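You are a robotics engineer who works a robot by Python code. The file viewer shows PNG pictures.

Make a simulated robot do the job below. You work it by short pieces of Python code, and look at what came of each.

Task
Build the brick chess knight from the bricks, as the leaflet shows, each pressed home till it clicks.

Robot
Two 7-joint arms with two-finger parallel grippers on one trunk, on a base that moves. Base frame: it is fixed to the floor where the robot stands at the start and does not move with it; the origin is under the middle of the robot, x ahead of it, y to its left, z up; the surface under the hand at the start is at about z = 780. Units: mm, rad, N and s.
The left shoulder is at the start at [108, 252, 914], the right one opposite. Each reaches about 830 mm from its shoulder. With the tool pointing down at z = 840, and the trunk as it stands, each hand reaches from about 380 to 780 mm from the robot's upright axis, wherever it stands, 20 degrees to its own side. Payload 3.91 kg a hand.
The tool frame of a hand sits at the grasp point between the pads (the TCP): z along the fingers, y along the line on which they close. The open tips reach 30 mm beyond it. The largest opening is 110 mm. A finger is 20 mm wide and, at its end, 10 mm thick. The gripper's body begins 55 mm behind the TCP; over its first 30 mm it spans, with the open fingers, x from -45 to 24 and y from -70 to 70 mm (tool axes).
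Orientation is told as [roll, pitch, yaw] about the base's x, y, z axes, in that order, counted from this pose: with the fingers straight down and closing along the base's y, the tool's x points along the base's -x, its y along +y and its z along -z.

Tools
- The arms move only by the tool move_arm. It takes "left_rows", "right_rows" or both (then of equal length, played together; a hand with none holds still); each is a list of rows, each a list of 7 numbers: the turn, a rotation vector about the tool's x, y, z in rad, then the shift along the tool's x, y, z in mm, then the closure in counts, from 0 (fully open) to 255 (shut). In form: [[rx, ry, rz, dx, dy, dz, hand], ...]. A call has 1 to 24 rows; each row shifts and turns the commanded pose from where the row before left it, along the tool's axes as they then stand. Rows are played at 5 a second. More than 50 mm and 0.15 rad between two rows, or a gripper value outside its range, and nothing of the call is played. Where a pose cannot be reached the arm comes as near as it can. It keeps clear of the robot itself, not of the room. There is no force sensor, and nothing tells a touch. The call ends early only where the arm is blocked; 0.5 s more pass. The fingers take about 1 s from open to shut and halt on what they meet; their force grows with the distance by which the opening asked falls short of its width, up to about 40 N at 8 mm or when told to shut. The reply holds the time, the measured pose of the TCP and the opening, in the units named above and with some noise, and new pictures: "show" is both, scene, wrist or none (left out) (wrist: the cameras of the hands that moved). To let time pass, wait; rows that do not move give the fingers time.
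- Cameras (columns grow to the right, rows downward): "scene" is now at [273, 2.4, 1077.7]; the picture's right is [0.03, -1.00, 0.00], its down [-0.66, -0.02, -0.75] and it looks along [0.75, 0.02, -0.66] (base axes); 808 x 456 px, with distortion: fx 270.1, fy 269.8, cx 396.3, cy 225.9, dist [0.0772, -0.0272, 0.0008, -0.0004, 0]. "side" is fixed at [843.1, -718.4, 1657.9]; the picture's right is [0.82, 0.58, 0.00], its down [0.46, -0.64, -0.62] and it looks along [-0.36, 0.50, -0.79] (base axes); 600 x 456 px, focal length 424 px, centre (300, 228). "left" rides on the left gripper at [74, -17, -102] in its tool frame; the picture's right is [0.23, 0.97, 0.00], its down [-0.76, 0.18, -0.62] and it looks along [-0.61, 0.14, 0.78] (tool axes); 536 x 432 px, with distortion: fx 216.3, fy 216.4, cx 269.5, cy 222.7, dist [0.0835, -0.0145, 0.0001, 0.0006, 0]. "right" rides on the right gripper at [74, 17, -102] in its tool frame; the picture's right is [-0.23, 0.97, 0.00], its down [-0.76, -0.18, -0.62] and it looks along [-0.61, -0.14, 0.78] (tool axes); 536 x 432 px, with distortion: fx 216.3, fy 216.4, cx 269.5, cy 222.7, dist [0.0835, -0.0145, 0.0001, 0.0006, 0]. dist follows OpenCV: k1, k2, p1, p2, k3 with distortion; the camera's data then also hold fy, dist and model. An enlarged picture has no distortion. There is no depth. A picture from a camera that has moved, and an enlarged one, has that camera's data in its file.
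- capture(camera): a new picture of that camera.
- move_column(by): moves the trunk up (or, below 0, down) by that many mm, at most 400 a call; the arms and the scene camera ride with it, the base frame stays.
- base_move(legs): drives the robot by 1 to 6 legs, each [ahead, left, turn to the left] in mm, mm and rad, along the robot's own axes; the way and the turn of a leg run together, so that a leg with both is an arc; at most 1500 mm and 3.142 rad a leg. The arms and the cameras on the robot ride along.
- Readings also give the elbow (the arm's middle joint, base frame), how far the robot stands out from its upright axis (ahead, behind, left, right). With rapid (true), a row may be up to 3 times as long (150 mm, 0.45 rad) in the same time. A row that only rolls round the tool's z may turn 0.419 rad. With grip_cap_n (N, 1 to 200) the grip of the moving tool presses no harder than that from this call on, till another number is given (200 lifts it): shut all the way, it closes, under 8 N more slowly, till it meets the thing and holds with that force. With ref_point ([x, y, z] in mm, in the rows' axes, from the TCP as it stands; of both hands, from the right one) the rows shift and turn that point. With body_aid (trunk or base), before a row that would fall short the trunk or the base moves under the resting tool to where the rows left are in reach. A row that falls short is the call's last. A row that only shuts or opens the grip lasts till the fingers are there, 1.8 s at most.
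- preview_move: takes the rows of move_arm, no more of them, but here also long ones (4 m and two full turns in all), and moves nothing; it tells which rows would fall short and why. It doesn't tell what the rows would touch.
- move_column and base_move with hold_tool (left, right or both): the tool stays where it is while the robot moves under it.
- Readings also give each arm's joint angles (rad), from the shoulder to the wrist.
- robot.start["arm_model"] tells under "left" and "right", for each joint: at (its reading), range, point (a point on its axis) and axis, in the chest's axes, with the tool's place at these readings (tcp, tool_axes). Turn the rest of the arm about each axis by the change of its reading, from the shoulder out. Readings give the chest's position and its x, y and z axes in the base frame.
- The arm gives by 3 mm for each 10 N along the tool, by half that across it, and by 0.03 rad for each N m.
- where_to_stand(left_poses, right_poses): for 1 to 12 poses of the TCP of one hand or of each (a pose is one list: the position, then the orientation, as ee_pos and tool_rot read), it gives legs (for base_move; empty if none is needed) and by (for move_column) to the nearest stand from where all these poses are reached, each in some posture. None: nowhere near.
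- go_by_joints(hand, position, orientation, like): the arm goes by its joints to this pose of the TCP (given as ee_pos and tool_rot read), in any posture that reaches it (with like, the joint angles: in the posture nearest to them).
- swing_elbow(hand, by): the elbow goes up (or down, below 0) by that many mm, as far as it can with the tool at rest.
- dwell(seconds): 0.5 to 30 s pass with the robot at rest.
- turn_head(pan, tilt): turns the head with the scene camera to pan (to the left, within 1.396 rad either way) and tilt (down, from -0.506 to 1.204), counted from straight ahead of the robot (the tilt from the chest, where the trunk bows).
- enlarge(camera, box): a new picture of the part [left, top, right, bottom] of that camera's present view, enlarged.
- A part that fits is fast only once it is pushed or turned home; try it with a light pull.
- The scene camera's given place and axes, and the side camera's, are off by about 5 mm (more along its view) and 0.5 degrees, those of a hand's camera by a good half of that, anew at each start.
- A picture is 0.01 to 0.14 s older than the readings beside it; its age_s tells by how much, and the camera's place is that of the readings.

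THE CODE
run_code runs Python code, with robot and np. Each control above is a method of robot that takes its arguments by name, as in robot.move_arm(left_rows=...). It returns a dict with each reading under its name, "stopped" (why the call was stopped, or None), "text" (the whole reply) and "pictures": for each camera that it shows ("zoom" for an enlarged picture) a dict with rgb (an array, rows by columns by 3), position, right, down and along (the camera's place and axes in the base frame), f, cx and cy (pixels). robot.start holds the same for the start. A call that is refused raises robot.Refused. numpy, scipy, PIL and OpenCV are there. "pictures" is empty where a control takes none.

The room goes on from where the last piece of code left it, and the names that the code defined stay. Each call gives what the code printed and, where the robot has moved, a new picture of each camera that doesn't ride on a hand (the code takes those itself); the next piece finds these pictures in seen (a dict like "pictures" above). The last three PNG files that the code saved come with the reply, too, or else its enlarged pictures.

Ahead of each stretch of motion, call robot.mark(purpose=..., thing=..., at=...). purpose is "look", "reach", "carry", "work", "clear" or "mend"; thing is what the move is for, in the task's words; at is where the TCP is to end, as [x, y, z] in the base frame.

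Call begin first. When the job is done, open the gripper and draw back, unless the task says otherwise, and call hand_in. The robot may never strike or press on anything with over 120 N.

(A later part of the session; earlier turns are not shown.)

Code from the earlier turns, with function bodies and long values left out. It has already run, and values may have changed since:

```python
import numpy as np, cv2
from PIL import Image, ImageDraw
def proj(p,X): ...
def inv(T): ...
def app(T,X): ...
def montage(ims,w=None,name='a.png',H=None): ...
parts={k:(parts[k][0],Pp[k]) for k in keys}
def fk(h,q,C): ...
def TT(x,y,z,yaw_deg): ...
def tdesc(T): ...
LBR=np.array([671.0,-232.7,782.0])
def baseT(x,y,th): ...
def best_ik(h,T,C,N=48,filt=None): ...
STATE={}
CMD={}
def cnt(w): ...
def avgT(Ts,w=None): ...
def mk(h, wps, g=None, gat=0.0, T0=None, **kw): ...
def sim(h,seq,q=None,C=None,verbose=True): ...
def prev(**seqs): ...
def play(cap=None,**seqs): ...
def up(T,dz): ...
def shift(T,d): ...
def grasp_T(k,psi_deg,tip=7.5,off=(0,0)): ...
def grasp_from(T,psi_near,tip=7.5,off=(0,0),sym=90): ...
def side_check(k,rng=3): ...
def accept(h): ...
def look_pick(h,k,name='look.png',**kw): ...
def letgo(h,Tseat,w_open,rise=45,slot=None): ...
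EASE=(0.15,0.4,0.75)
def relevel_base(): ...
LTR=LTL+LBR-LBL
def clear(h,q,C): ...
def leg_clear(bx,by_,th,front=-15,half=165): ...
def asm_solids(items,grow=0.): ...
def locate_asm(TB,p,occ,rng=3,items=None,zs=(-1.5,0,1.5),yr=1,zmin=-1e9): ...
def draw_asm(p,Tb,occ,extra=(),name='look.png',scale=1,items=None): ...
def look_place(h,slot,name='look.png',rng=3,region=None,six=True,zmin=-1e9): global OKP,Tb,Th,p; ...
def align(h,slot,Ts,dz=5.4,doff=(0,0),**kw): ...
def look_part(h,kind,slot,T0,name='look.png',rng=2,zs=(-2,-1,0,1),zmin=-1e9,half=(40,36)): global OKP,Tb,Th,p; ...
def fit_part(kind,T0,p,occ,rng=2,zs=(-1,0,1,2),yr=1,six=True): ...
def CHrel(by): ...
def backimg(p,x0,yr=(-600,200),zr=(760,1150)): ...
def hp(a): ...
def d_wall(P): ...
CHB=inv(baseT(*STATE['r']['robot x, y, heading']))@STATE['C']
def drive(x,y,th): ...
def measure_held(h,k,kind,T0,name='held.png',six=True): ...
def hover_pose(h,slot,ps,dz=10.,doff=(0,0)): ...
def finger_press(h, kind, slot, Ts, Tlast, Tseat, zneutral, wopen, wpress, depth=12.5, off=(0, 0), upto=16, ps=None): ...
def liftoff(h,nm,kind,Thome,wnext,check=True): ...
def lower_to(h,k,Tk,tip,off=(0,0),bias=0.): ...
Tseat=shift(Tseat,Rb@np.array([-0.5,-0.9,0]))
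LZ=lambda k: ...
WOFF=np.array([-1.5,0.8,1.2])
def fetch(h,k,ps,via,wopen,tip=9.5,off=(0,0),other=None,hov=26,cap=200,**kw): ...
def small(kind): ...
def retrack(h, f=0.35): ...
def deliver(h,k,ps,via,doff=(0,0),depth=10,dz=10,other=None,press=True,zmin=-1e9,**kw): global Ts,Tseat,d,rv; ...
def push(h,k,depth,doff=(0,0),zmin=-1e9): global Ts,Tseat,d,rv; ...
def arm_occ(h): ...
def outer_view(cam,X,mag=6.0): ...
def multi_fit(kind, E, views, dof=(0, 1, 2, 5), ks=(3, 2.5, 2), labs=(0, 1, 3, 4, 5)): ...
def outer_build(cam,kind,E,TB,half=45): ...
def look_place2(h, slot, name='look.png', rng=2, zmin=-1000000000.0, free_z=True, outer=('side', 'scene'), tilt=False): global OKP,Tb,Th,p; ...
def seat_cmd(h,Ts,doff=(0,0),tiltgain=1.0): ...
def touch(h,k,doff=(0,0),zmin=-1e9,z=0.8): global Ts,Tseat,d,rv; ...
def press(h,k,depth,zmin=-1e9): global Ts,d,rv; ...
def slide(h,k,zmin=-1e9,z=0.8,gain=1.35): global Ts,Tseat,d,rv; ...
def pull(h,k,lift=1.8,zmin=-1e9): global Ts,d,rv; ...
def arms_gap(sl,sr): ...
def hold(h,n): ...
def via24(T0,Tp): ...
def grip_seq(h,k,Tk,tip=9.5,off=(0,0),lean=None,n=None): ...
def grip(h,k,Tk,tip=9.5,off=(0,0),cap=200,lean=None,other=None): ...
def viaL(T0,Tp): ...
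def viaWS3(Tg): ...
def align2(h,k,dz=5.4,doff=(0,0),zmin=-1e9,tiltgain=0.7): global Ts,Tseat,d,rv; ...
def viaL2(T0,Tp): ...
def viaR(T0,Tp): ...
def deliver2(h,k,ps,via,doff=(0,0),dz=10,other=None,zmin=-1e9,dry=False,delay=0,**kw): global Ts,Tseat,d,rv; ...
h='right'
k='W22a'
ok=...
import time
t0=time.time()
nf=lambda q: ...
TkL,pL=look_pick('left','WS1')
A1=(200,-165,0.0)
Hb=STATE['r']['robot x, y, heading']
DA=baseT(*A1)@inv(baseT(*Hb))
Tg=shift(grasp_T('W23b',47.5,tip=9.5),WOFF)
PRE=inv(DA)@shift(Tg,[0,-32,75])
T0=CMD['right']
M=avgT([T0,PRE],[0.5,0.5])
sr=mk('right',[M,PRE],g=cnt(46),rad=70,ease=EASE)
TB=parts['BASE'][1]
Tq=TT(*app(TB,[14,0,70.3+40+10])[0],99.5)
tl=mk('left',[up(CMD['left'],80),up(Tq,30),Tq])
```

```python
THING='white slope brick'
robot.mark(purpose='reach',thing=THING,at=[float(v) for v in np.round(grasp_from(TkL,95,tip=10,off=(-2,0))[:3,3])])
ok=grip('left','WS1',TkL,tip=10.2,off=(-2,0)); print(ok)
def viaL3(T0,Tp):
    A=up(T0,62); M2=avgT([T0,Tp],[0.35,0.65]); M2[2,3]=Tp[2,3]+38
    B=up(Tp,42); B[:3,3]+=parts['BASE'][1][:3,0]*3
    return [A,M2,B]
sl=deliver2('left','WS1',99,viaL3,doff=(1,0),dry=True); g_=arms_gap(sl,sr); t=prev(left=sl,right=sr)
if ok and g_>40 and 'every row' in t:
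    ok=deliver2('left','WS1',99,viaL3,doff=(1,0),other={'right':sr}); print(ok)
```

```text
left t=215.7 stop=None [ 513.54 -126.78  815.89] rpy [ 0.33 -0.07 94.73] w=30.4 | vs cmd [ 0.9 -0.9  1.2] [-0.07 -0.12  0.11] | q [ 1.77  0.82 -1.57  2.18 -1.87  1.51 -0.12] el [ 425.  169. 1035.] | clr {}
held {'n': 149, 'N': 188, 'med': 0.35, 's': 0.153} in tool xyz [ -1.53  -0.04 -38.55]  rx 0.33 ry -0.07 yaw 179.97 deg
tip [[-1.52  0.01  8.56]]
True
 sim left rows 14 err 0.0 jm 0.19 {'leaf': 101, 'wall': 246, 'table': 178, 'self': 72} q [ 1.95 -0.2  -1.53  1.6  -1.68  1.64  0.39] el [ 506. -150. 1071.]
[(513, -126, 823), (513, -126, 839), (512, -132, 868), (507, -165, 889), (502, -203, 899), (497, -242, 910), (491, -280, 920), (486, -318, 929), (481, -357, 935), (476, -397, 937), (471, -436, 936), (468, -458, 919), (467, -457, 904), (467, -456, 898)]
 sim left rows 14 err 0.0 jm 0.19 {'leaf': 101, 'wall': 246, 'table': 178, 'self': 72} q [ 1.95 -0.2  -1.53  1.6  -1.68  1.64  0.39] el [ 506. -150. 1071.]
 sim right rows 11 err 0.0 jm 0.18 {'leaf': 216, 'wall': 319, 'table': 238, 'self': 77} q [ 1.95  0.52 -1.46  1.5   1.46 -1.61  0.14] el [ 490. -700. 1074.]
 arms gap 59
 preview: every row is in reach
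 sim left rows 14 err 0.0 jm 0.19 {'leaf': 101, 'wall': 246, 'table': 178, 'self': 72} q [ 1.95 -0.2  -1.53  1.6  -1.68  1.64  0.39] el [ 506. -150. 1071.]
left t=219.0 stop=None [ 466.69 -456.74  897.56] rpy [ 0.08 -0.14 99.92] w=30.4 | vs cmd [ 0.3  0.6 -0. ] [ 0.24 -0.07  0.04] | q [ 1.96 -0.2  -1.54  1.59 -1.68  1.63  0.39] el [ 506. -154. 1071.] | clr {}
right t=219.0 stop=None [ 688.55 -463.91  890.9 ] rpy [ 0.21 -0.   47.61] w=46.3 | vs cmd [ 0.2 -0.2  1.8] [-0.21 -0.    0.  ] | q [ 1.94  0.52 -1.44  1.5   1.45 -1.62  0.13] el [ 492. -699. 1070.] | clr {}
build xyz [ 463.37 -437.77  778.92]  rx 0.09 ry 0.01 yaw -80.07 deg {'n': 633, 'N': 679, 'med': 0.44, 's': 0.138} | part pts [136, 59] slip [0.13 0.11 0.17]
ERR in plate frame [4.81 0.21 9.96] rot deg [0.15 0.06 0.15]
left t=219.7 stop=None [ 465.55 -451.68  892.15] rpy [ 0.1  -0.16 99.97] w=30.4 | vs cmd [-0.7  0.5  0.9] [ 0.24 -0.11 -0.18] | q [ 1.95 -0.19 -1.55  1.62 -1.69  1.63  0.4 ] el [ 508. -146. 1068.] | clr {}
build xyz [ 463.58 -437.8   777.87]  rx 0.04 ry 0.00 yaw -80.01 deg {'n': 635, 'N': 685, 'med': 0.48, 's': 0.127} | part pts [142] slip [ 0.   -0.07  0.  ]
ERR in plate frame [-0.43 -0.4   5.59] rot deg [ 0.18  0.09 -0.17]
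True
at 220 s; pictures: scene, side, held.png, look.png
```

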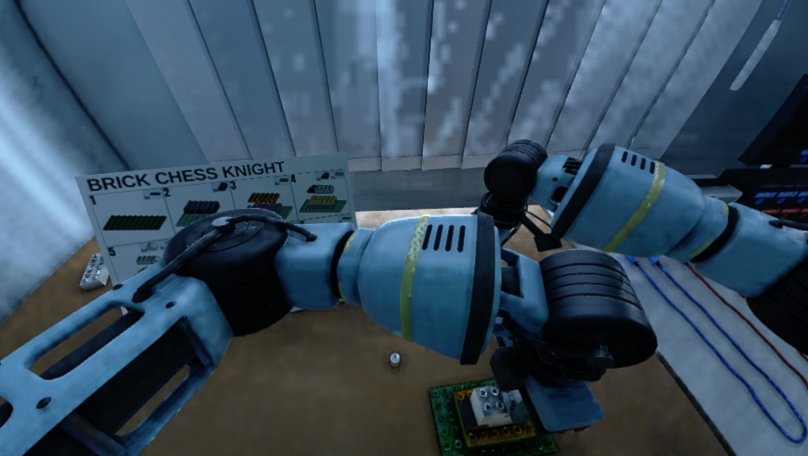

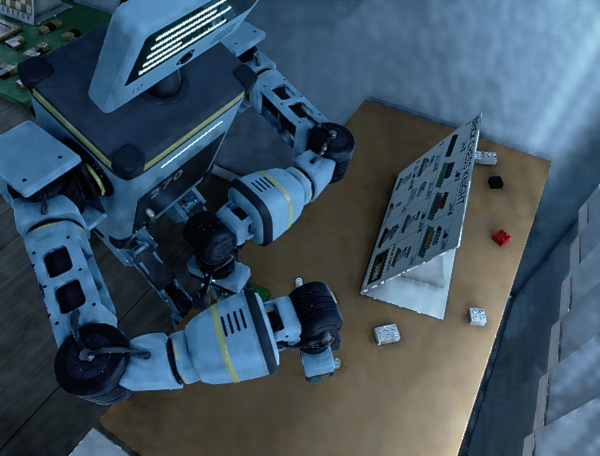

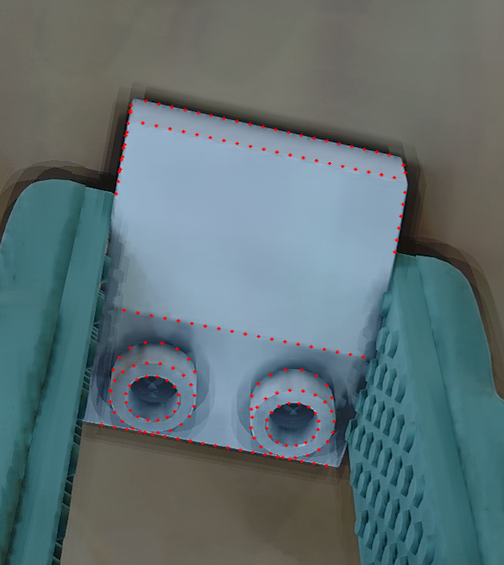

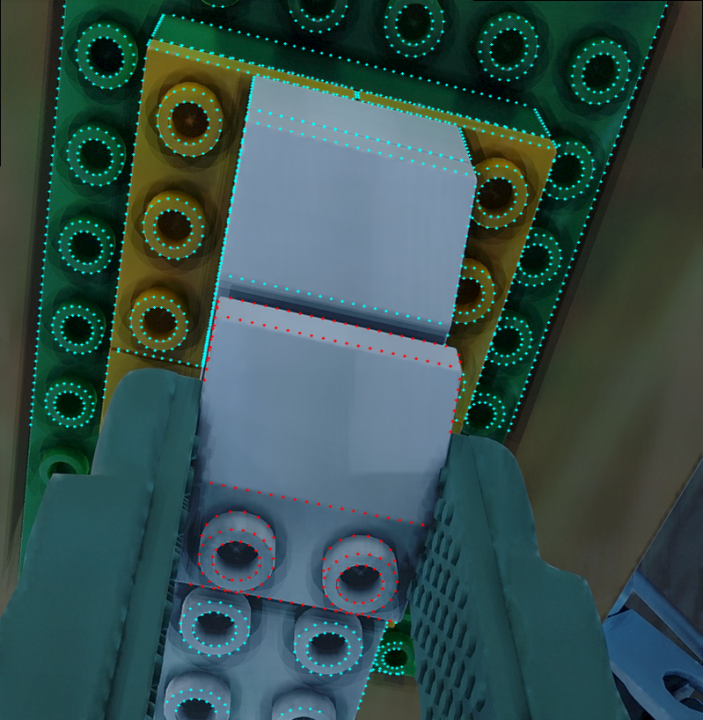

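```python
h='left'; k='WS1'
ok=touch(h,k,doff=(0.1,0)); print('touch',ok)
if ok:
    ok=press(h,k,10.5); print('press',ok)
    if ok:
        ok=pull(h,k,2.2); print('pull',ok)
```

```text
left t=220.6 stop=None [ 467.5  -452.43  889.93] rpy [ 0.58 -0.2  99.99] w=30.4 | vs cmd [-0.1 -0.8 -1.7] [-0.16 -0.18 -0.04] | q [ 1.95 -0.19 -1.55  1.61 -1.69  1.62  0.39] el [ 508. -149. 1068.] | clr {}
build xyz [ 464.79 -438.27  778.14]  rx 0.06 ry -0.00 yaw -79.99 deg {'n': 581, 'N': 636, 'med': 0.46, 's': 0.134} | part pts [135] slip [-0.   -0.07  0.  ]
ERR in plate frame [-0.06 -0.11  3.1 ] rot deg [-0.31  0.13 -0.23]
touch True
left t=221.7 stop=None [ 466.33 -452.33  888.05] rpy [ 0.4  -0.18 99.96] w=30.4 | vs cmd [ -0.4   0.4 -11.1] [ 0.02 -0.17 -0.  ] | q [ 1.94 -0.19 -1.55  1.61 -1.7   1.62  0.39] el [ 507. -144. 1067.] | clr {}
build xyz [ 463.77 -437.97  779.41]  rx 0.06 ry 0.13 yaw -80.02 deg {'n': 590, 'N': 631, 'med': 0.44, 's': 0.153} | part pts [123] slip [-0.01  0.03  0.  ]
ERR in plate frame [-0.05 -0.13 -0.01] rot deg [-0.13 -0.01 -0.24]
press True
left t=222.8 stop=None [ 466.59 -451.54  889.  ] rpy [ 0.49 -0.19 99.94] w=30.4 | vs cmd [-1.2 -0.1  0.6] [-0.07 -0.18  0.01] | q [ 1.94 -0.19 -1.55  1.61 -1.69  1.62  0.39] el [ 507. -147. 1068.] | clr {}
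build xyz [ 463.83 -437.27  780.39]  rx -0.03 ry 0.10 yaw -80.03 deg {'n': 573, 'N': 632, 'med': 0.5, 's': 0.128} | part pts [141] slip [-0.01 -0.03  0.  ]
ERR in plate frame [-0.08 -0.11 -0.05] rot deg [-0.14  0.02 -0.26]
plate rose 1.0, gap change -0.05
pull True
at 223 s; pictures: scene, side, look.png
```

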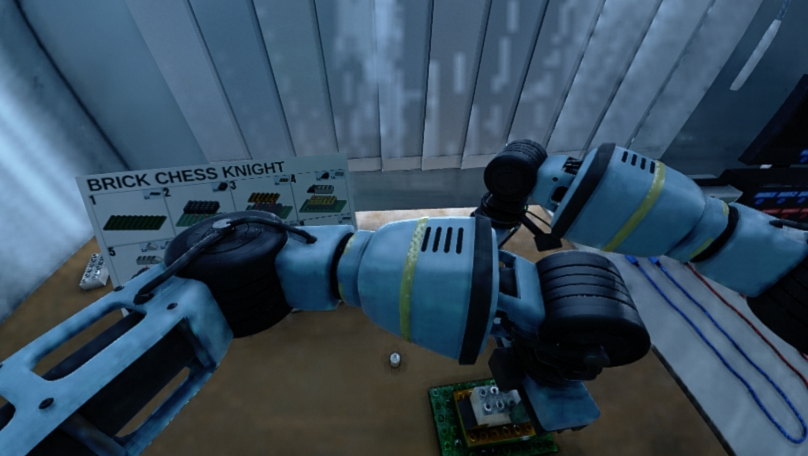

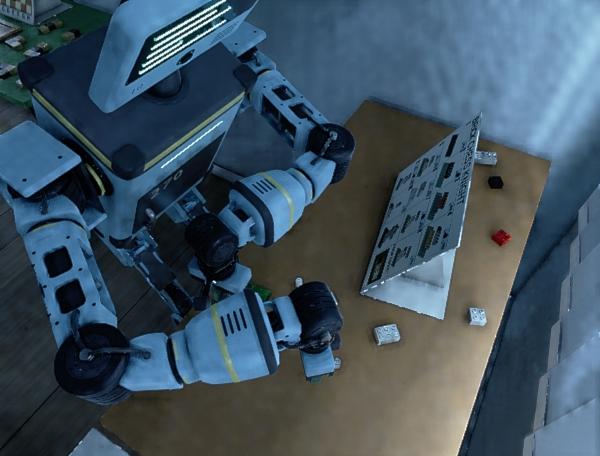

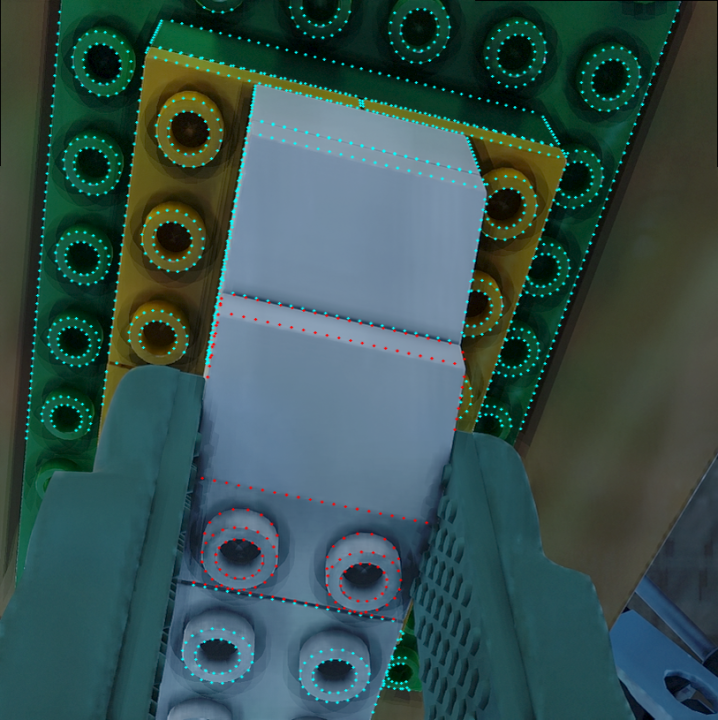

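```python
accept('left'); letgo('left',Tseat,44,rise=38); relevel_base()
side_check('K22'); side_check('W23b'); side_check('W26')
def off_tool(k,ps,dx):
    # offset of the TCP from the part's centre, dx along the tool's x, in the part's frame
    v=TT(0,0,0,ps)[:3,0]*dx; return tuple((parts[k][1][:3,:3].T@v)[:2])
Hb=STATE['r']['robot x, y, heading']; BH=baseT(*Hb); BA=baseT(*A1); DA=BA@inv(BH); CA=DA@STATE['C']
psK=126.8; offK=off_tool('K22',psK,6); TgK=shift(grasp_T('K22',psK,tip=9.5,off=offK),WOFF)
W1=TT(570,290,905,122); PRE=inv(DA)@W1; print(tdesc(PRE))
T0=CMD['left']; M=avgT([T0,PRE],[0.55,0.45]); M[:3,3]=[478,-190,925]
sl=mk('left',[M,PRE],g=cnt(46),rad=70,ease=EASE); Q=sim('left',sl); prev(left=sl)
for f in np.linspace(0,1,6):
    b=np.array(Hb)*(1-f)+np.array(A1)*f; C=baseT(*b)@inv(BH)@STATE['C']
    print(np.round(b),{k:int(v) for k,v in clear('left',Q[-1],C).items()},{k:int(v) for k,v in clear('right',STATE['rightq'],C).items()},int(leg_clear(*b)))
s2=mk('left',[TT(715,335,895,psK),up(TgK,62),up(TgK,26)],T0=W1,rad=60,ease=EASE); Q2=sim('left',s2+[(TgK,0)],q=Q[-1],C=CA)
print([int(clear('left',q,CA)['leaf']) for q in Q2],[int(clear('left',q,CA)['wall']) for q in Q2])
offW=off_tool('W23b',47.5,-7); TgW=shift(grasp_T('W23b',47.5,tip=9.5,off=offW),WOFF)
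s3=mk('right',[up(TgW,50),up(TgW,26)],T0=DA@CMD['right'],rad=30,ease=EASE); Q3=sim('right',s3+[(TgW,0)],C=CA); print([int(clear('right',q,CA)['leaf']) for q in Q3])
```

```text
left t=224.4 stop=None [ 467.17 -452.47  924.31] rpy [ 0.49 -0.18 99.94] w=44.1 | vs cmd [-0.1 -0.5  0.9] [-0.07 -0.16  0.02] | q [ 2.   -0.19 -1.49  1.61 -1.64  1.67  0.4 ] el [ 510. -149. 1086.] | clr {}
side K22 xyz [804.83 298.11 777.  ]  rx 0.00 ry 0.00 yaw 36.72 deg {'n': 304, 'N': 319, 'med': 0.38, 'g': {}, 's': 0.173} moved [-0.1  0.   0. ]
side W23b xyz [ 770.6 -291.1  777. ]  rx 0.00 ry 0.00 yaw 47.39 deg {'n': 424, 'N': 449, 'med': 0.24, 'g': {}, 's': 0.202} moved [0. 0. 0.]
side W26 xyz [728.42 372.77 777.  ]  rx 0.00 ry 0.00 yaw 28.27 deg {'n': 555, 'N': 783, 'med': 0.39, 'g': {}, 's': 0.158} moved [0.2 0.3 0. ]
[488.19 148.24 905.  ] rpy [  0.     0.   122.11]
 sim left rows 18 err 0.0 jm 0.13 {'leaf': 103, 'wall': 118, 'table': 243, 'self': 79} q [ 1.86  1.6  -1.4   2.13 -1.59  1.53 -0.47] el [ 209.  279. 1109.]
 preview: every row is in reach
[ 119. -308.    0.] {'leaf': 103, 'wall': 118, 'table': 259, 'self': 276} {'leaf': 215, 'wall': 318, 'table': 235, 'self': 229} 251
[ 135. -279.    0.] {'leaf': 86, 'wall': 91, 'table': 259, 'self': 276} {'leaf': 184, 'wall': 300, 'table': 235, 'self': 229} 232
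[ 151. -250.    0.] {'leaf': 78, 'wall': 64, 'table': 259, 'self': 276} {'leaf': 154, 'wall': 281, 'table': 235, 'self': 229} 213
[ 168. -222.    0.] {'leaf': 78, 'wall': 37, 'table': 259, 'self': 276} {'leaf': 123, 'wall': 263, 'table': 235, 'self': 229} 195
[ 184. -194.    0.] {'leaf': 61, 'wall': 9, 'table': 259, 'self': 276} {'leaf': 93, 'wall': 244, 'table': 235, 'self': 229} 176
[ 200. -165.    0.] {'leaf': 49, 'wall': -17, 'table': 259, 'self': 276} {'leaf': 63, 'wall': 226, 'table': 235, 'self': 229} 158
 sim left rows 11 err 0.0 jm 0.40 {'leaf': 15, 'wall': -16, 'table': 176, 'self': 279} q [ 1.82  0.86 -1.43  1.05 -1.69  1.44 -0.74] el [ 503.  321. 1051.]
[44, 31, 15, 19, 45, 68, 53, 39, 38, 38, 37] [-16, -13, -7, 3, 19, 42, 71, 94, 97, 98, 101]
 sim right rows 6 err 0.0 jm 0.39 {'leaf': 14, 'wall': 218, 'table': 174, 'self': 218} q [ 1.84  0.41 -1.5   1.39  1.36 -1.5   0.14] el [ 577. -522. 1035.]
[59, 45, 22, 17, 16, 14]
at 224 s; pictures: scene, side, 1040_zoom.png, 1042_zoom.png, 1044_zoom.png
```

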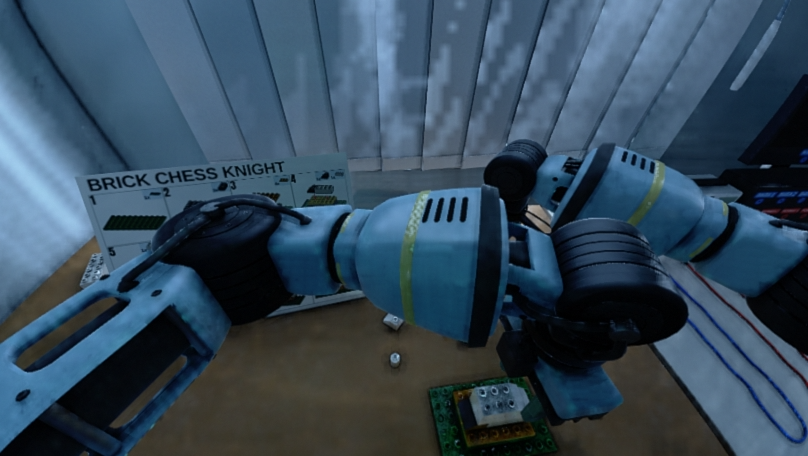

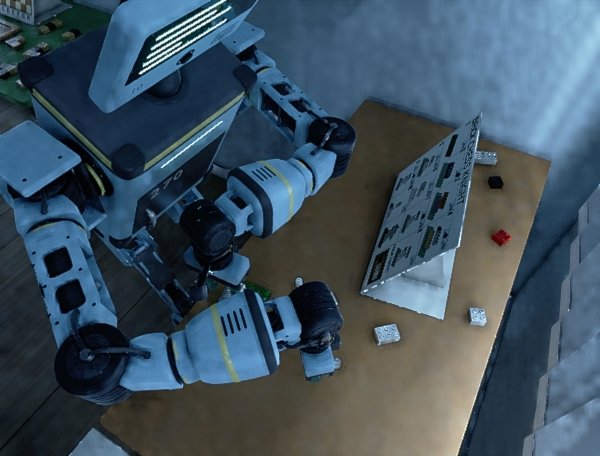

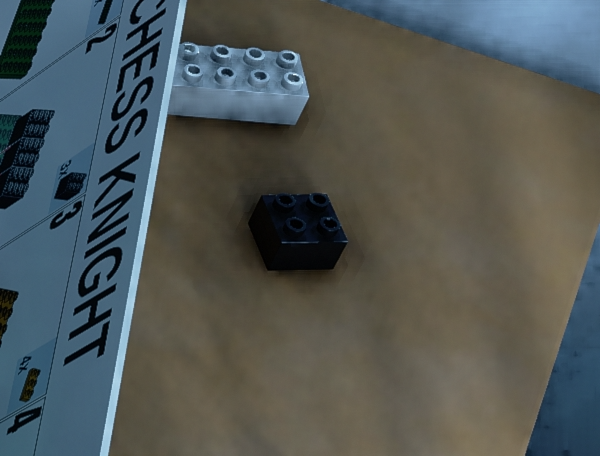

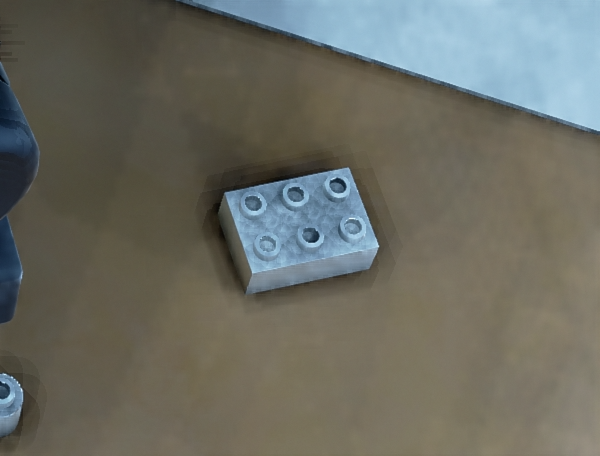

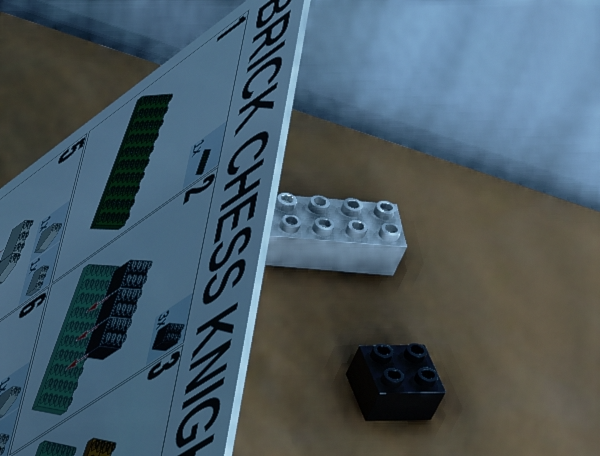

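```python
def tripsim(A,psK,W1xy,verbose=False,k='K22',dx=6,z1=900,Tstart=None,q0=None,mid=(490,150)):
    BA=baseT(*A); DA=BA@inv(BH); CA=DA@STATE['C']
    off=off_tool(k,psK,dx); Tg=shift(grasp_T(k,psK,tip=9.5,off=off),WOFF)
    W1=TT(W1xy[0],W1xy[1],z1,psK); PRE=inv(DA)@W1; T0=CMD['left'] if Tstart is None else Tstart
    M=avgT([T0,PRE],[0.65,0.35]); M[:3,3]=[478,-190,max(925,T0[2,3])]; M2=avgT([T0,PRE],[0.1,0.9]); M2[:3,3]=[mid[0],mid[1],z1+8]; M3=PRE.copy(); M3[:3,3]=[min(545,PRE[0,3]-20),PRE[1,3]-6,z1+2]
    sl=mk('left',[M,M2,M3,PRE],T0=T0,g=cnt(46),rad=70,ease=EASE); Q=sim('left',sl,q=q0,verbose=False)
    w=lambda L:{kk:int(min(c[kk] for c in L)) for kk in('leaf','wall','self')}
    c1=w([clear('left',q,STATE['C']) for q in Q[4:]])
    c2=w([clear('left',Q[-1],baseT(*(np.array(Hb)*(1-f)+np.array(A)*f))@inv(BH)@STATE['C']) for f in np.linspace(0,1,7)])
    s2=mk('left',[up(Tg,62),up(Tg,26)],T0=W1,rad=40,ease=EASE); Q2=sim('left',s2+[(Tg,0)],q=Q[-1],C=CA,verbose=False)
    c3=w([clear('left',q,CA) for q in Q2]); e=np.linalg.norm(fk('left',Q2[-1],CA)[0][:3,3]-Tg[:3,3])
    print(A,psK,W1xy,'pre',np.round(PRE[:2,3]),c1,c2,c3,'err %.1f q4 %.2f'%(e,Q2[-1][3]),'leg',int(leg_clear(*A)))
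    return sl,s2,Tg,W1,Q,Q2
for A in[(230,-240,0),(260,-240,0),(260,-220,0),(260,-260,0),(280,-280,0),(250,-240,-0.1)]:
    for ps in(126.8,216.8):
        tripsim(A,ps,(760,355))
```

```text
(230, -240, 0) 126.8 (760, 355) pre [648. 289.] {'leaf': -8, 'wall': 118, 'self': 82} {'leaf': -8, 'wall': 82, 'self': 317} {'leaf': 25, 'wall': 86, 'self': 295} err 0.0 q4 1.01 leg 134
(230, -240, 0) 216.8 (760, 355) pre [648. 289.] {'leaf': 23, 'wall': 118, 'self': 82} {'leaf': 23, 'wall': 81, 'self': 317} {'leaf': 31, 'wall': 85, 'self': 294} err 0.0 q4 0.97 leg 134
(260, -240, 0) 126.8 (760, 355) pre [618. 288.] {'leaf': 4, 'wall': 118, 'self': 82} {'leaf': 2, 'wall': 76, 'self': 329} {'leaf': 31, 'wall': 80, 'self': 309} err 0.0 q4 1.19 leg 104
(260, -240, 0) 216.8 (760, 355) pre [618. 288.] {'leaf': 30, 'wall': 118, 'self': 82} {'leaf': 30, 'wall': 76, 'self': 329} {'leaf': 37, 'wall': 80, 'self': 308} err 0.0 q4 1.16 leg 104
(260, -220, 0) 126.8 (760, 355) pre [618. 268.] {'leaf': -2, 'wall': 119, 'self': 82} {'leaf': -13, 'wall': 67, 'self': 330} {'leaf': 36, 'wall': 70, 'self': 309} err 0.0 q4 1.26 leg 102
(260, -220, 0) 216.8 (760, 355) pre [618. 268.] {'leaf': 12, 'wall': 119, 'self': 82} {'leaf': 12, 'wall': 68, 'self': 330} {'leaf': 42, 'wall': 70, 'self': 308} err 0.0 q4 1.22 leg 102
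(260, -260, 0) 126.8 (760, 355) pre [618. 308.] {'leaf': 19, 'wall': 113, 'self': 82} {'leaf': 19, 'wall': 84, 'self': 328} {'leaf': 25, 'wall': 88, 'self': 309} err 0.0 q4 1.13 leg 105
(260, -260, 0) 216.8 (760, 355) pre [618. 308.] {'leaf': 49, 'wall': 113, 'self': 83} {'leaf': 49, 'wall': 81, 'self': 328} {'leaf': 31, 'wall': 85, 'self': 308} err 0.0 q4 1.09 leg 105
(280, -280, 0) 126.8 (760, 355) pre [598. 328.] {'leaf': 46, 'wall': 99, 'self': 82} {'leaf': 39, 'wall': 88, 'self': 334} {'leaf': 23, 'wall': 92, 'self': 316} err 0.0 q4 1.16 leg 87
(280, -280, 0) 216.8 (760, 355) pre [598. 328.] {'leaf': 75, 'wall': 93, 'self': 82} {'leaf': 71, 'wall': 81, 'self': 334} {'leaf': 29, 'wall': 85, 'self': 315} err 0.0 q4 1.12 leg 87
(250, -240, -0.1) 126.8 (760, 355) pre [566. 336.] {'leaf': 71, 'wall': 90, 'self': 82} {'leaf': 50, 'wall': 77, 'self': 344} {'leaf': 31, 'wall': 81, 'self': 326} err 0.0 q4 1.25 leg 100
(250, -240, -0.1) 216.8 (760, 355) pre [566. 336.] {'leaf': 83, 'wall': 76, 'self': 82} {'leaf': 81, 'wall': 76, 'self': 344} {'leaf': 37, 'wall': 81, 'self': 325} err 0.0 q4 1.21 leg 100
at 224 s; pictures: none, as the robot has not moved
```

```python
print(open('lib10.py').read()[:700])
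def boxedges(lo,hi,n=25):
    L=[]
    for a in range(3):
        o=[i for i in range(3) if i!=a]
        for u in(lo[o[0]],hi[o[0]]):
            for v in(lo[o[1]],hi[o[1]]):
                P=np.zeros((n,3)); P[:,a]=np.linspace(lo[a],hi[a],n); P[:,o[0]]=u; P[:,o[1]]=v; L.append(P)
    return np.vstack(L)
ims=[]
for cam,h in(('scene','left'),('side','left'),('side','right')):
    X=app(STATE[h],boxedges([-45,-70,-85],[24,70,-55])); z=outer_view(cam,np.vstack([X,app(STATE[h],[[0,0,30],[0,0,-150],[90,0,-100]])]),mag=4.0)
    a=((z['rgb']/255.)**0.6*255).astype(np.uint8).copy()
    for q in proj(z,X): cv2.circle(a,(int(q[0]),int(q[1])),1,(255,0,0),-1)
    ims.append(a)
montage(ims,name='g.png',H=620)
```

```text
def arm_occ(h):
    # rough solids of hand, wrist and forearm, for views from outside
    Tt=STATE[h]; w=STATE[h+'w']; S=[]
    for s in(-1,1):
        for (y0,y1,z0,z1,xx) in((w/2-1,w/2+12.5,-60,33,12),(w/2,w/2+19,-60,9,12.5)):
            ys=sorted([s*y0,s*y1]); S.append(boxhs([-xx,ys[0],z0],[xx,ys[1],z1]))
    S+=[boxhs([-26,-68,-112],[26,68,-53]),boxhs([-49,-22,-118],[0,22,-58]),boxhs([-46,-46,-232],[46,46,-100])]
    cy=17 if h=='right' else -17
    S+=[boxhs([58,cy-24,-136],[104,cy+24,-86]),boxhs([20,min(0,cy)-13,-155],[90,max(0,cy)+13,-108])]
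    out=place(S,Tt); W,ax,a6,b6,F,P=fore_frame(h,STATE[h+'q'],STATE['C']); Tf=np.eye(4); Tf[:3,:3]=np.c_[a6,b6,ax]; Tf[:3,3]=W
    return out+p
at 224 s; pictures: none, as the robot has not moved
```

```python
for i,a in enumerate(ims):
    im=Image.fromarray(a); s=min(1,900/max(im.size)); im.resize((int(im.size[0]*s),int(im.size[1]*s))).save('g%d.png'%i); print(im.size)
```

```text
(813, 676)
(600, 456)
(600, 456)
at 224 s; pictures: g0.png, g1.png, g2.png
```

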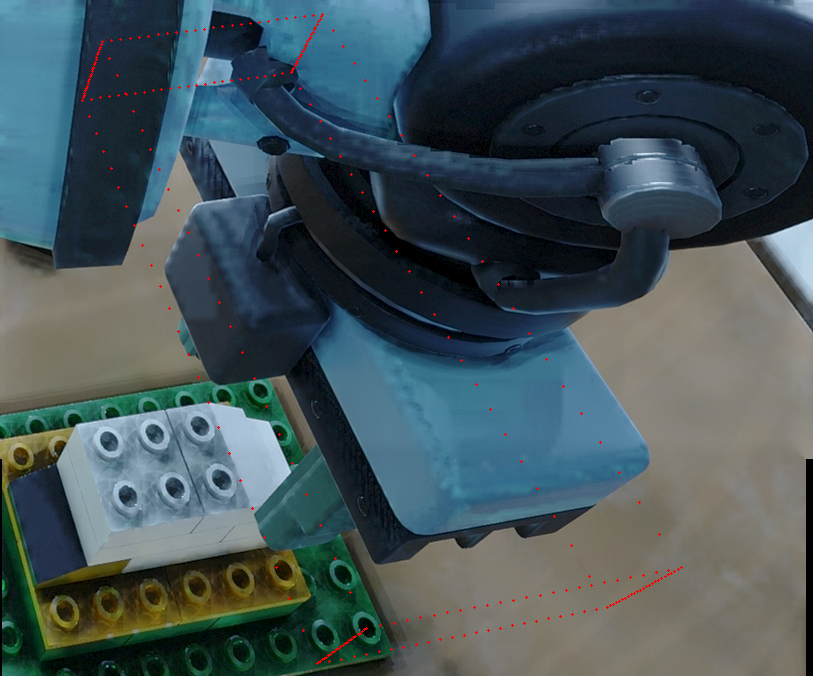

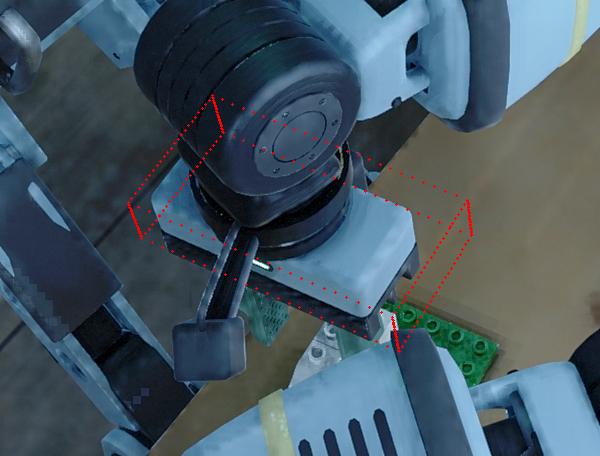

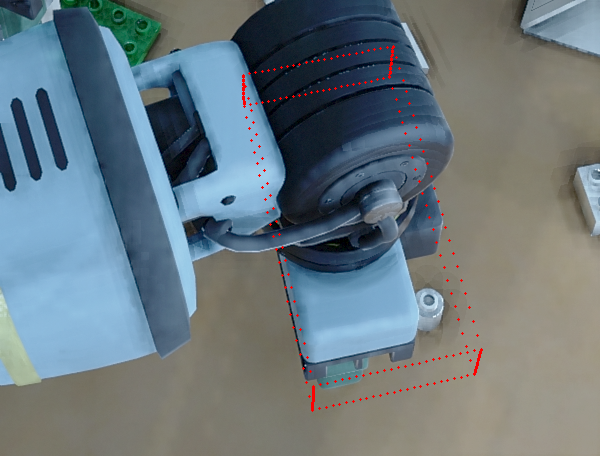

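```python
A1=(250,-240,-0.1); psK=126.8
sl,s2,TgK,W1,Q,Q2=tripsim(A1,psK,(762,358)); print([tuple(np.round(t[:3,3]).astype(int).tolist()) for t,g in sl]); t=prev(left=sl)
BA=baseT(*A1); DA=BA@inv(BH); CA=DA@STATE['C']
for f in np.linspace(0,1,4):
    b=np.array(Hb)*(1-f)+np.array(A1)*f; C=baseT(*b)@inv(BH)@STATE['C']
    print(np.round(b,2),{k:int(v) for k,v in clear('right',STATE['rightq'],C).items()},np.round(fk('right',STATE['rightq'],C)[0][:3,3]))
offW=off_tool('W23b',47.5,-6); TgW=shift(grasp_T('W23b',47.5,tip=9.5,off=offW),WOFF)
s3=mk('right',[shift(TgW,[4,-14,52]),up(TgW,26)],T0=DA@CMD['right'],rad=30,ease=EASE); Q3=sim('right',s3+[(TgW,0)],C=CA); print([int(clear('right',q,CA)['leaf']) for q in Q3])
print([int(clear('left',q,STATE['C'])['leaf']) for q in Q],[int(clear('left',q,CA)['leaf']) for q in Q2])
```

```text
(250, -240, -0.1) 126.8 (762, 358) pre [568. 340.] {'leaf': 73, 'wall': 88, 'self': 82} {'leaf': 52, 'wall': 76, 'self': 343} {'leaf': 31, 'wall': 80, 'self': 326} err 0.0 q4 1.25 leg 100
[(467, -446, 925), (468, -429, 925), (469, -396, 925), (471, -352, 925), (473, -308, 925), (475, -265, 925), (477, -221, 925), (478, -177, 924), (480, -133, 922), (482, -90, 920), (483, -46, 918), (485, -2, 916), (486, 41, 914), (488, 85, 911), (491, 128, 909), (499, 172, 907), (509, 214, 906), (522, 256, 905), (535, 298, 903), (548, 328, 902), (561, 338, 901), (568, 340, 900)]
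 preview: every row is in reach
[ 119.1 -307.5    0. ] {'leaf': 215, 'wall': 318, 'table': 235, 'self': 229} [ 689. -463.  891.]
[ 162.73 -285.     -0.03] {'leaf': 201, 'wall': 281, 'table': 235, 'self': 229} [ 727. -459.  891.]
[ 206.37 -262.5    -0.07] {'leaf': 191, 'wall': 244, 'table': 235, 'self': 229} [ 764. -456.  891.]
[ 250.  -240.    -0.1] {'leaf': 186, 'wall': 206, 'table': 235, 'self': 229} [ 801. -452.  891.]
 sim right rows 9 err 0.0 jm 0.39 {'leaf': 14, 'wall': 208, 'table': 173, 'self': 186} q [ 1.84  0.15 -1.54  1.37  1.34 -1.52  0.29] el [ 614. -549. 1030.]
[181, 165, 136, 97, 59, 31, 20, 17, 14]
[208, 200, 188, 175, 168, 166, 170, 181, 179, 168, 156, 144, 133, 121, 108, 92, 97, 78, 73, 78, 76, 73] [85, 72, 48, 33, 32, 32, 31]
at 224 s; pictures: scene, side
```

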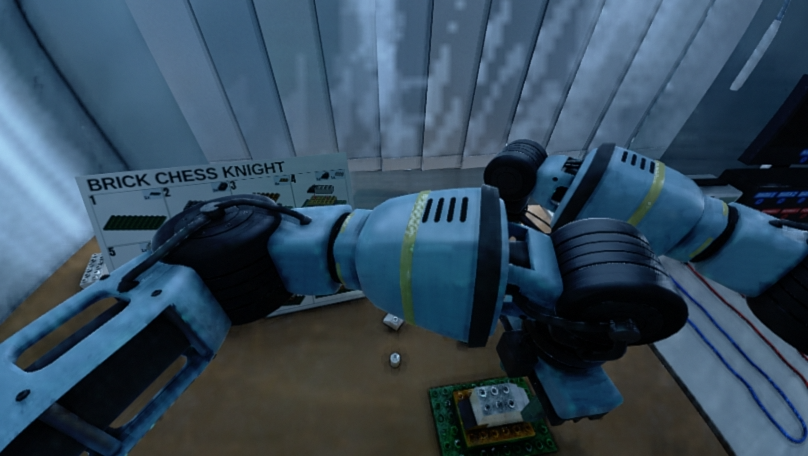

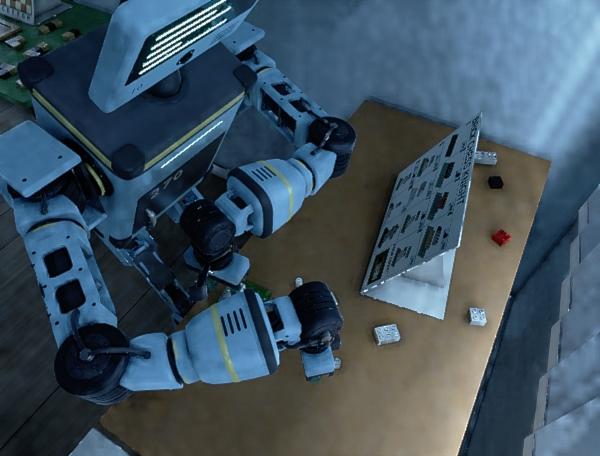

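```python
THING='black 2x2 brick'
robot.mark(purpose='reach',thing=THING,at=[float(v) for v in np.round(TgK[:3,3])])
r=play(left=sl)
if not r['stopped']:
    print({k:int(v) for k,v in clear('left',STATE['leftq'],CA).items()})
    if min(clear('left',STATE['leftq'],CA).values())>35:
        r=drive(*A1)
        s2=mk('left',[up(TgK,62),up(TgK,26)],rad=40,ease=EASE); Q2=sim('left',s2+[(TgK,0)])
        s3=mk('right',[shift(TgW,[4,-14,52]),up(TgW,26)],rad=30,ease=EASE); Q3=sim('right',s3+[(TgW,0)]); prev(left=s2,right=s3)
```

```text
left t=229.1 stop=None [568.25 340.08 898.26] rpy [  0.     0.1  132.35] w=46.5 | vs cmd [ 0.1 -0.9  1.7] [-0.    0.1   0.29] | q [ 1.8   1.41 -1.31  1.28 -1.61  1.55 -0.97] el [ 266.  268. 1096.] | clr {'leaf': 74}
{'leaf': 90, 'wall': 75, 'table': 248, 'self': 342}
base [251.2, -240.4, -0.1] None [301.1, -243.2, 1121.3] t 230.8
left t=230.8 stop=None [763.28 360.03 898.26] rpy [ -0.07   0.09 126.53] w=46.5 | vs cmd [0. 0. 0.] [0. 0. 0.] | q [ 1.8   1.41 -1.31  1.28 -1.61  1.55 -0.97] el [ 456.  321. 1095.] | clr {'wall': 74}
right t=230.8 stop=None [ 800.72 -453.17  891.87] rpy [ 0.13 -0.03 41.71] w=46.3 | vs cmd [0. 0. 0.] [0. 0. 0.] | q [ 1.93  0.52 -1.44  1.49  1.45 -1.61  0.13] el [ 578. -668. 1072.] | clr {}
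 sim left rows 7 err 0.0 jm 0.46 {'leaf': 31, 'wall': 79, 'table': 176, 'self': 325} q [ 1.7   1.24 -1.37  1.24 -1.64  1.39 -0.82] el [ 504.  296. 1066.]
 sim right rows 9 err 0.0 jm 0.39 {'leaf': 14, 'wall': 208, 'table': 173, 'self': 186} q [ 1.83  0.15 -1.54  1.37  1.33 -1.52  0.29] el [ 613. -549. 1031.]
 preview: every row is in reach
at 231 s; pictures: scene, side
```

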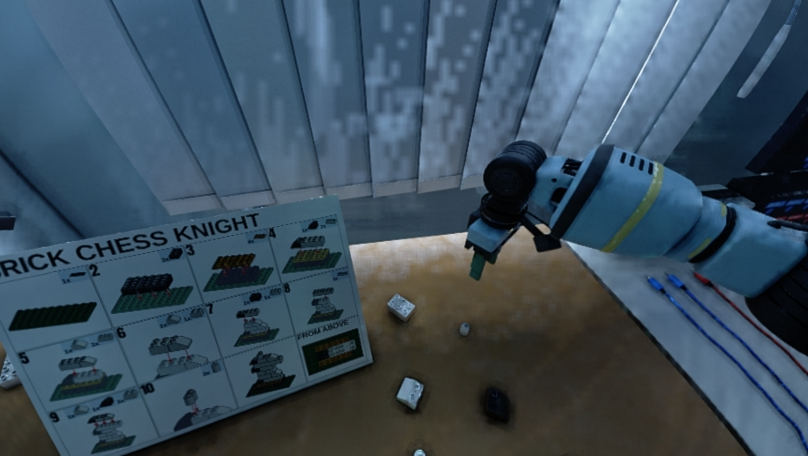

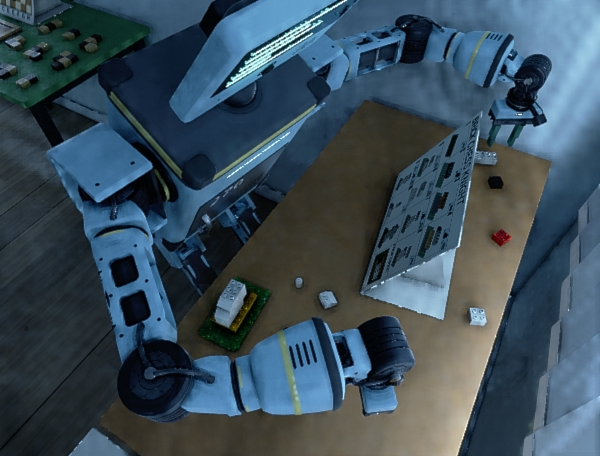

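```python
def zz(box,name):
    a=robot.enlarge(camera='scene',box=box)['pictures']['zoom']['rgb']; a=((a/255.)**0.65*255).astype(np.uint8); Image.fromarray(a).resize((a.shape[1]*3//2,a.shape[0]*3//2),Image.BICUBIC).save(name)
zz([200,275,370,372],'z1.png'); zz([60,372,250,456],'z2.png'); zz([220,325,380,415],'z3.png')
```

```text
at 231 s; pictures: z1.png, z2.png, z3.png
```

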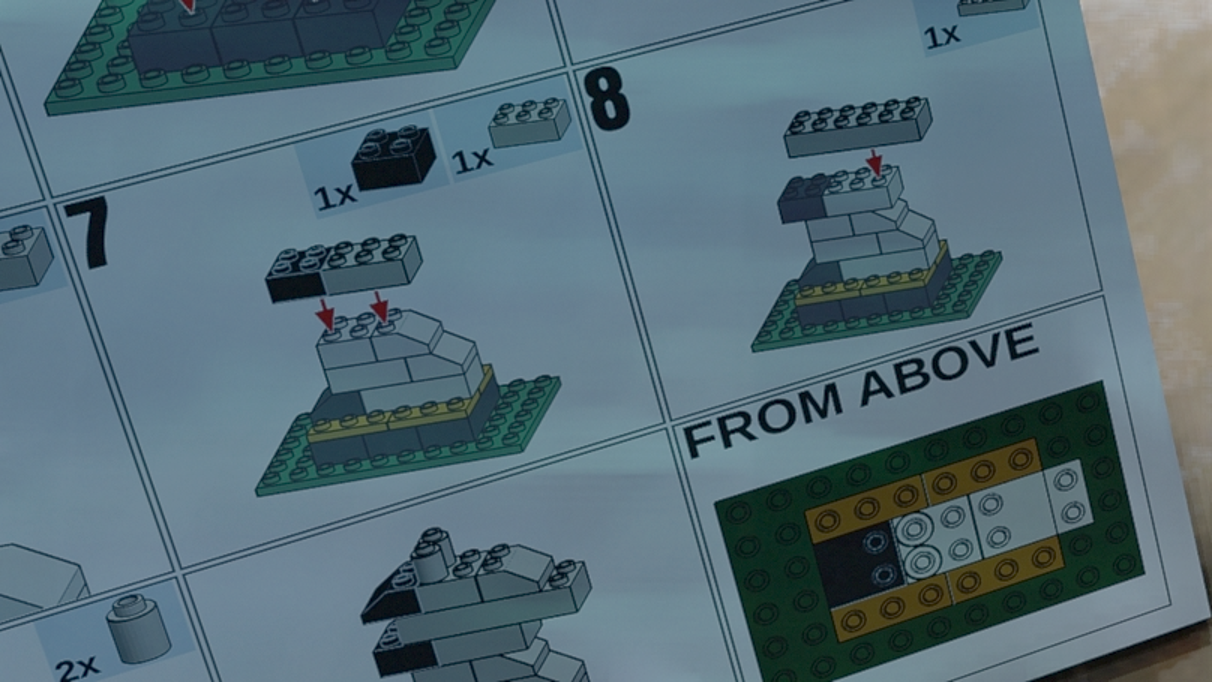

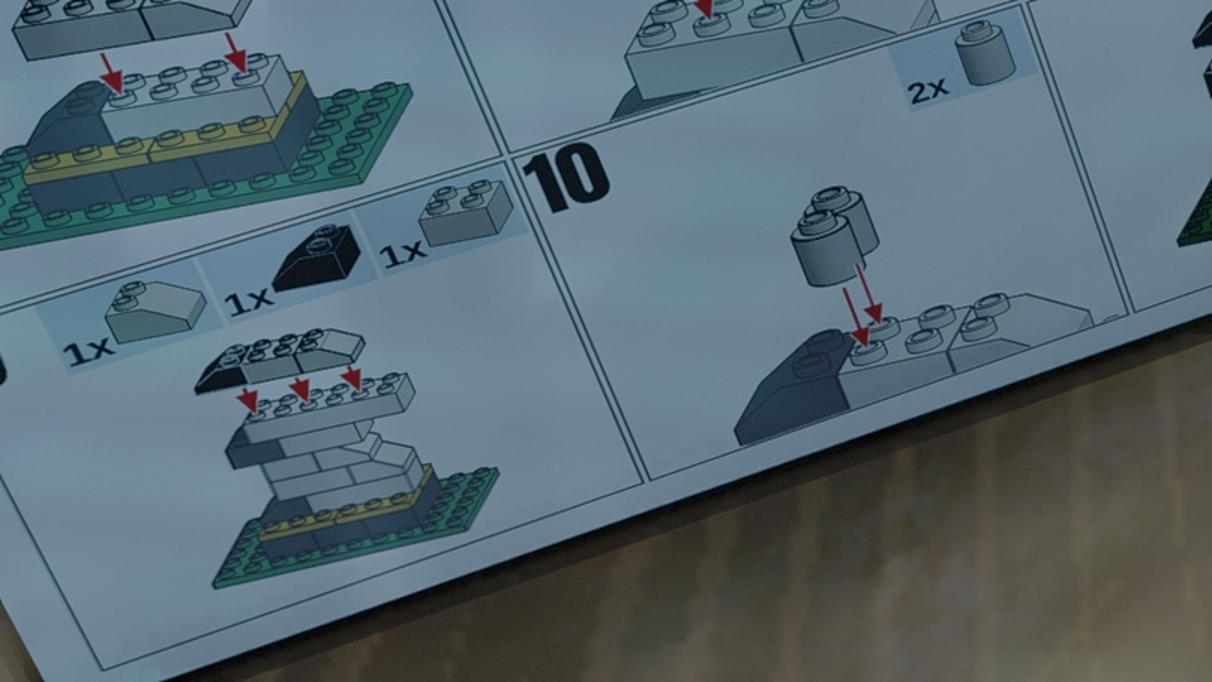

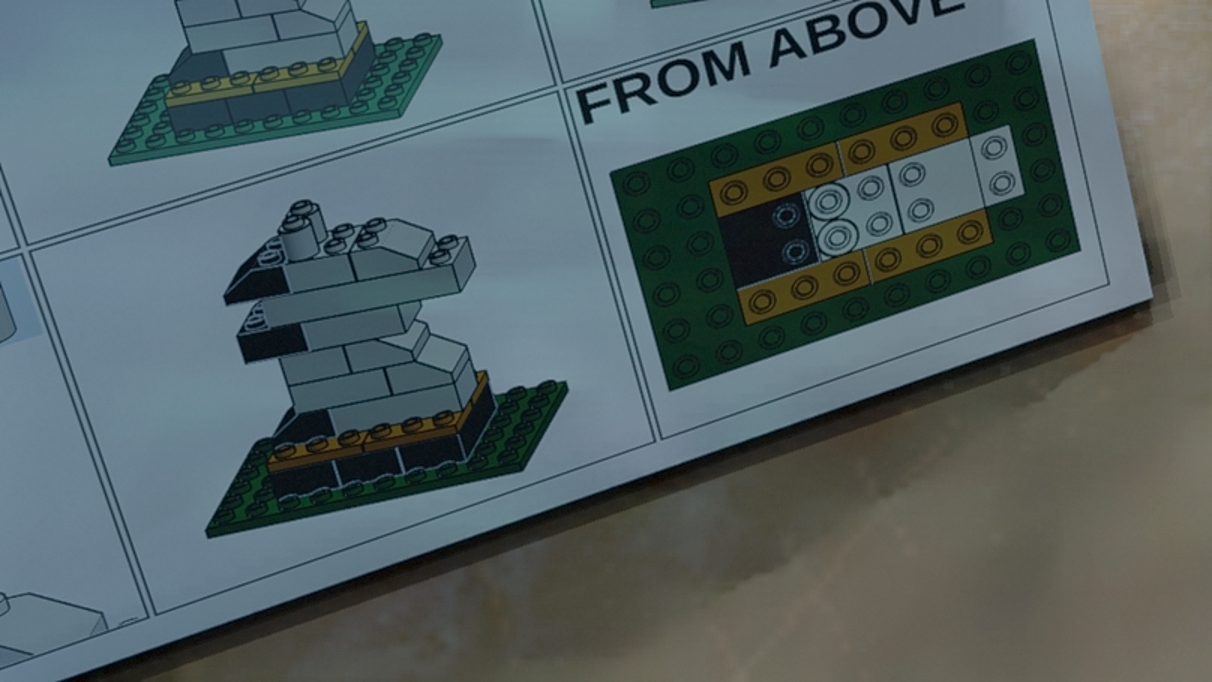

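```python
r=play(left=s2,right=s3)
TkL,pL=look_pick('left','K22',name='lookL.png'); print(pL['ok'])
TkR,pR=look_pick('right','W23b',name='lookR.png'); print(pR['ok'])
X=app(STATE['right'],boxedges([-23,-61,-95],[23,61,-55])); E=LBR+(LTR-LBR)*np.linspace(0,1,60)[:,None]
z=outer_view('scene',np.vstack([X,app(STATE['right'],[[0,0,50],[0,0,-200]]),E[::10]]),mag=4.0); a=((z['rgb']/255.)**0.6*255).astype(np.uint8).copy()
for q in proj(z,np.vstack([X,E])): cv2.circle(a,(int(q[0]),int(q[1])),1,(255,0,0),-1)
Image.fromarray(a).save('g.png')
```

```text
left t=232.9 stop=None [807.46 293.73 844.74] rpy [ -0.11   0.12 126.51] w=46.5 | vs cmd [ 0.6 -0.2 -1. ] [0.11 0.12 0.29] | q [ 1.72  1.25 -1.33  1.27 -1.65  1.45 -0.82] el [ 502.  299. 1074.] | clr {'leaf': 32}
right t=232.9 stop=None [ 772.28 -285.24  844.33] rpy [ 0.09  0.11 47.38] w=46.3 | vs cmd [ 0.1  1.1 -0.6] [-0.09  0.11  0.12] | q [ 1.86  0.15 -1.5   1.39  1.36 -1.57  0.3 ] el [ 617. -551. 1040.] | clr {'leaf': 16}
K22 xyz [801.76 300.75 777.65]  rx 0.00 ry 0.00 yaw 36.96 deg {'n': 295, 'N': 329, 'med': 0.47, 's': 0.132} | moved [-3.1  2.7  0.6]
True
W23b xyz [ 770.77 -288.3   778.46]  rx 0.00 ry 0.00 yaw 47.41 deg {'n': 401, 'N': 447, 'med': 0.36, 's': 0.167} | moved [0.2 2.8 1.5]
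True
at 233 s; pictures: scene, side, lookL.png, lookR.png, g.png
```

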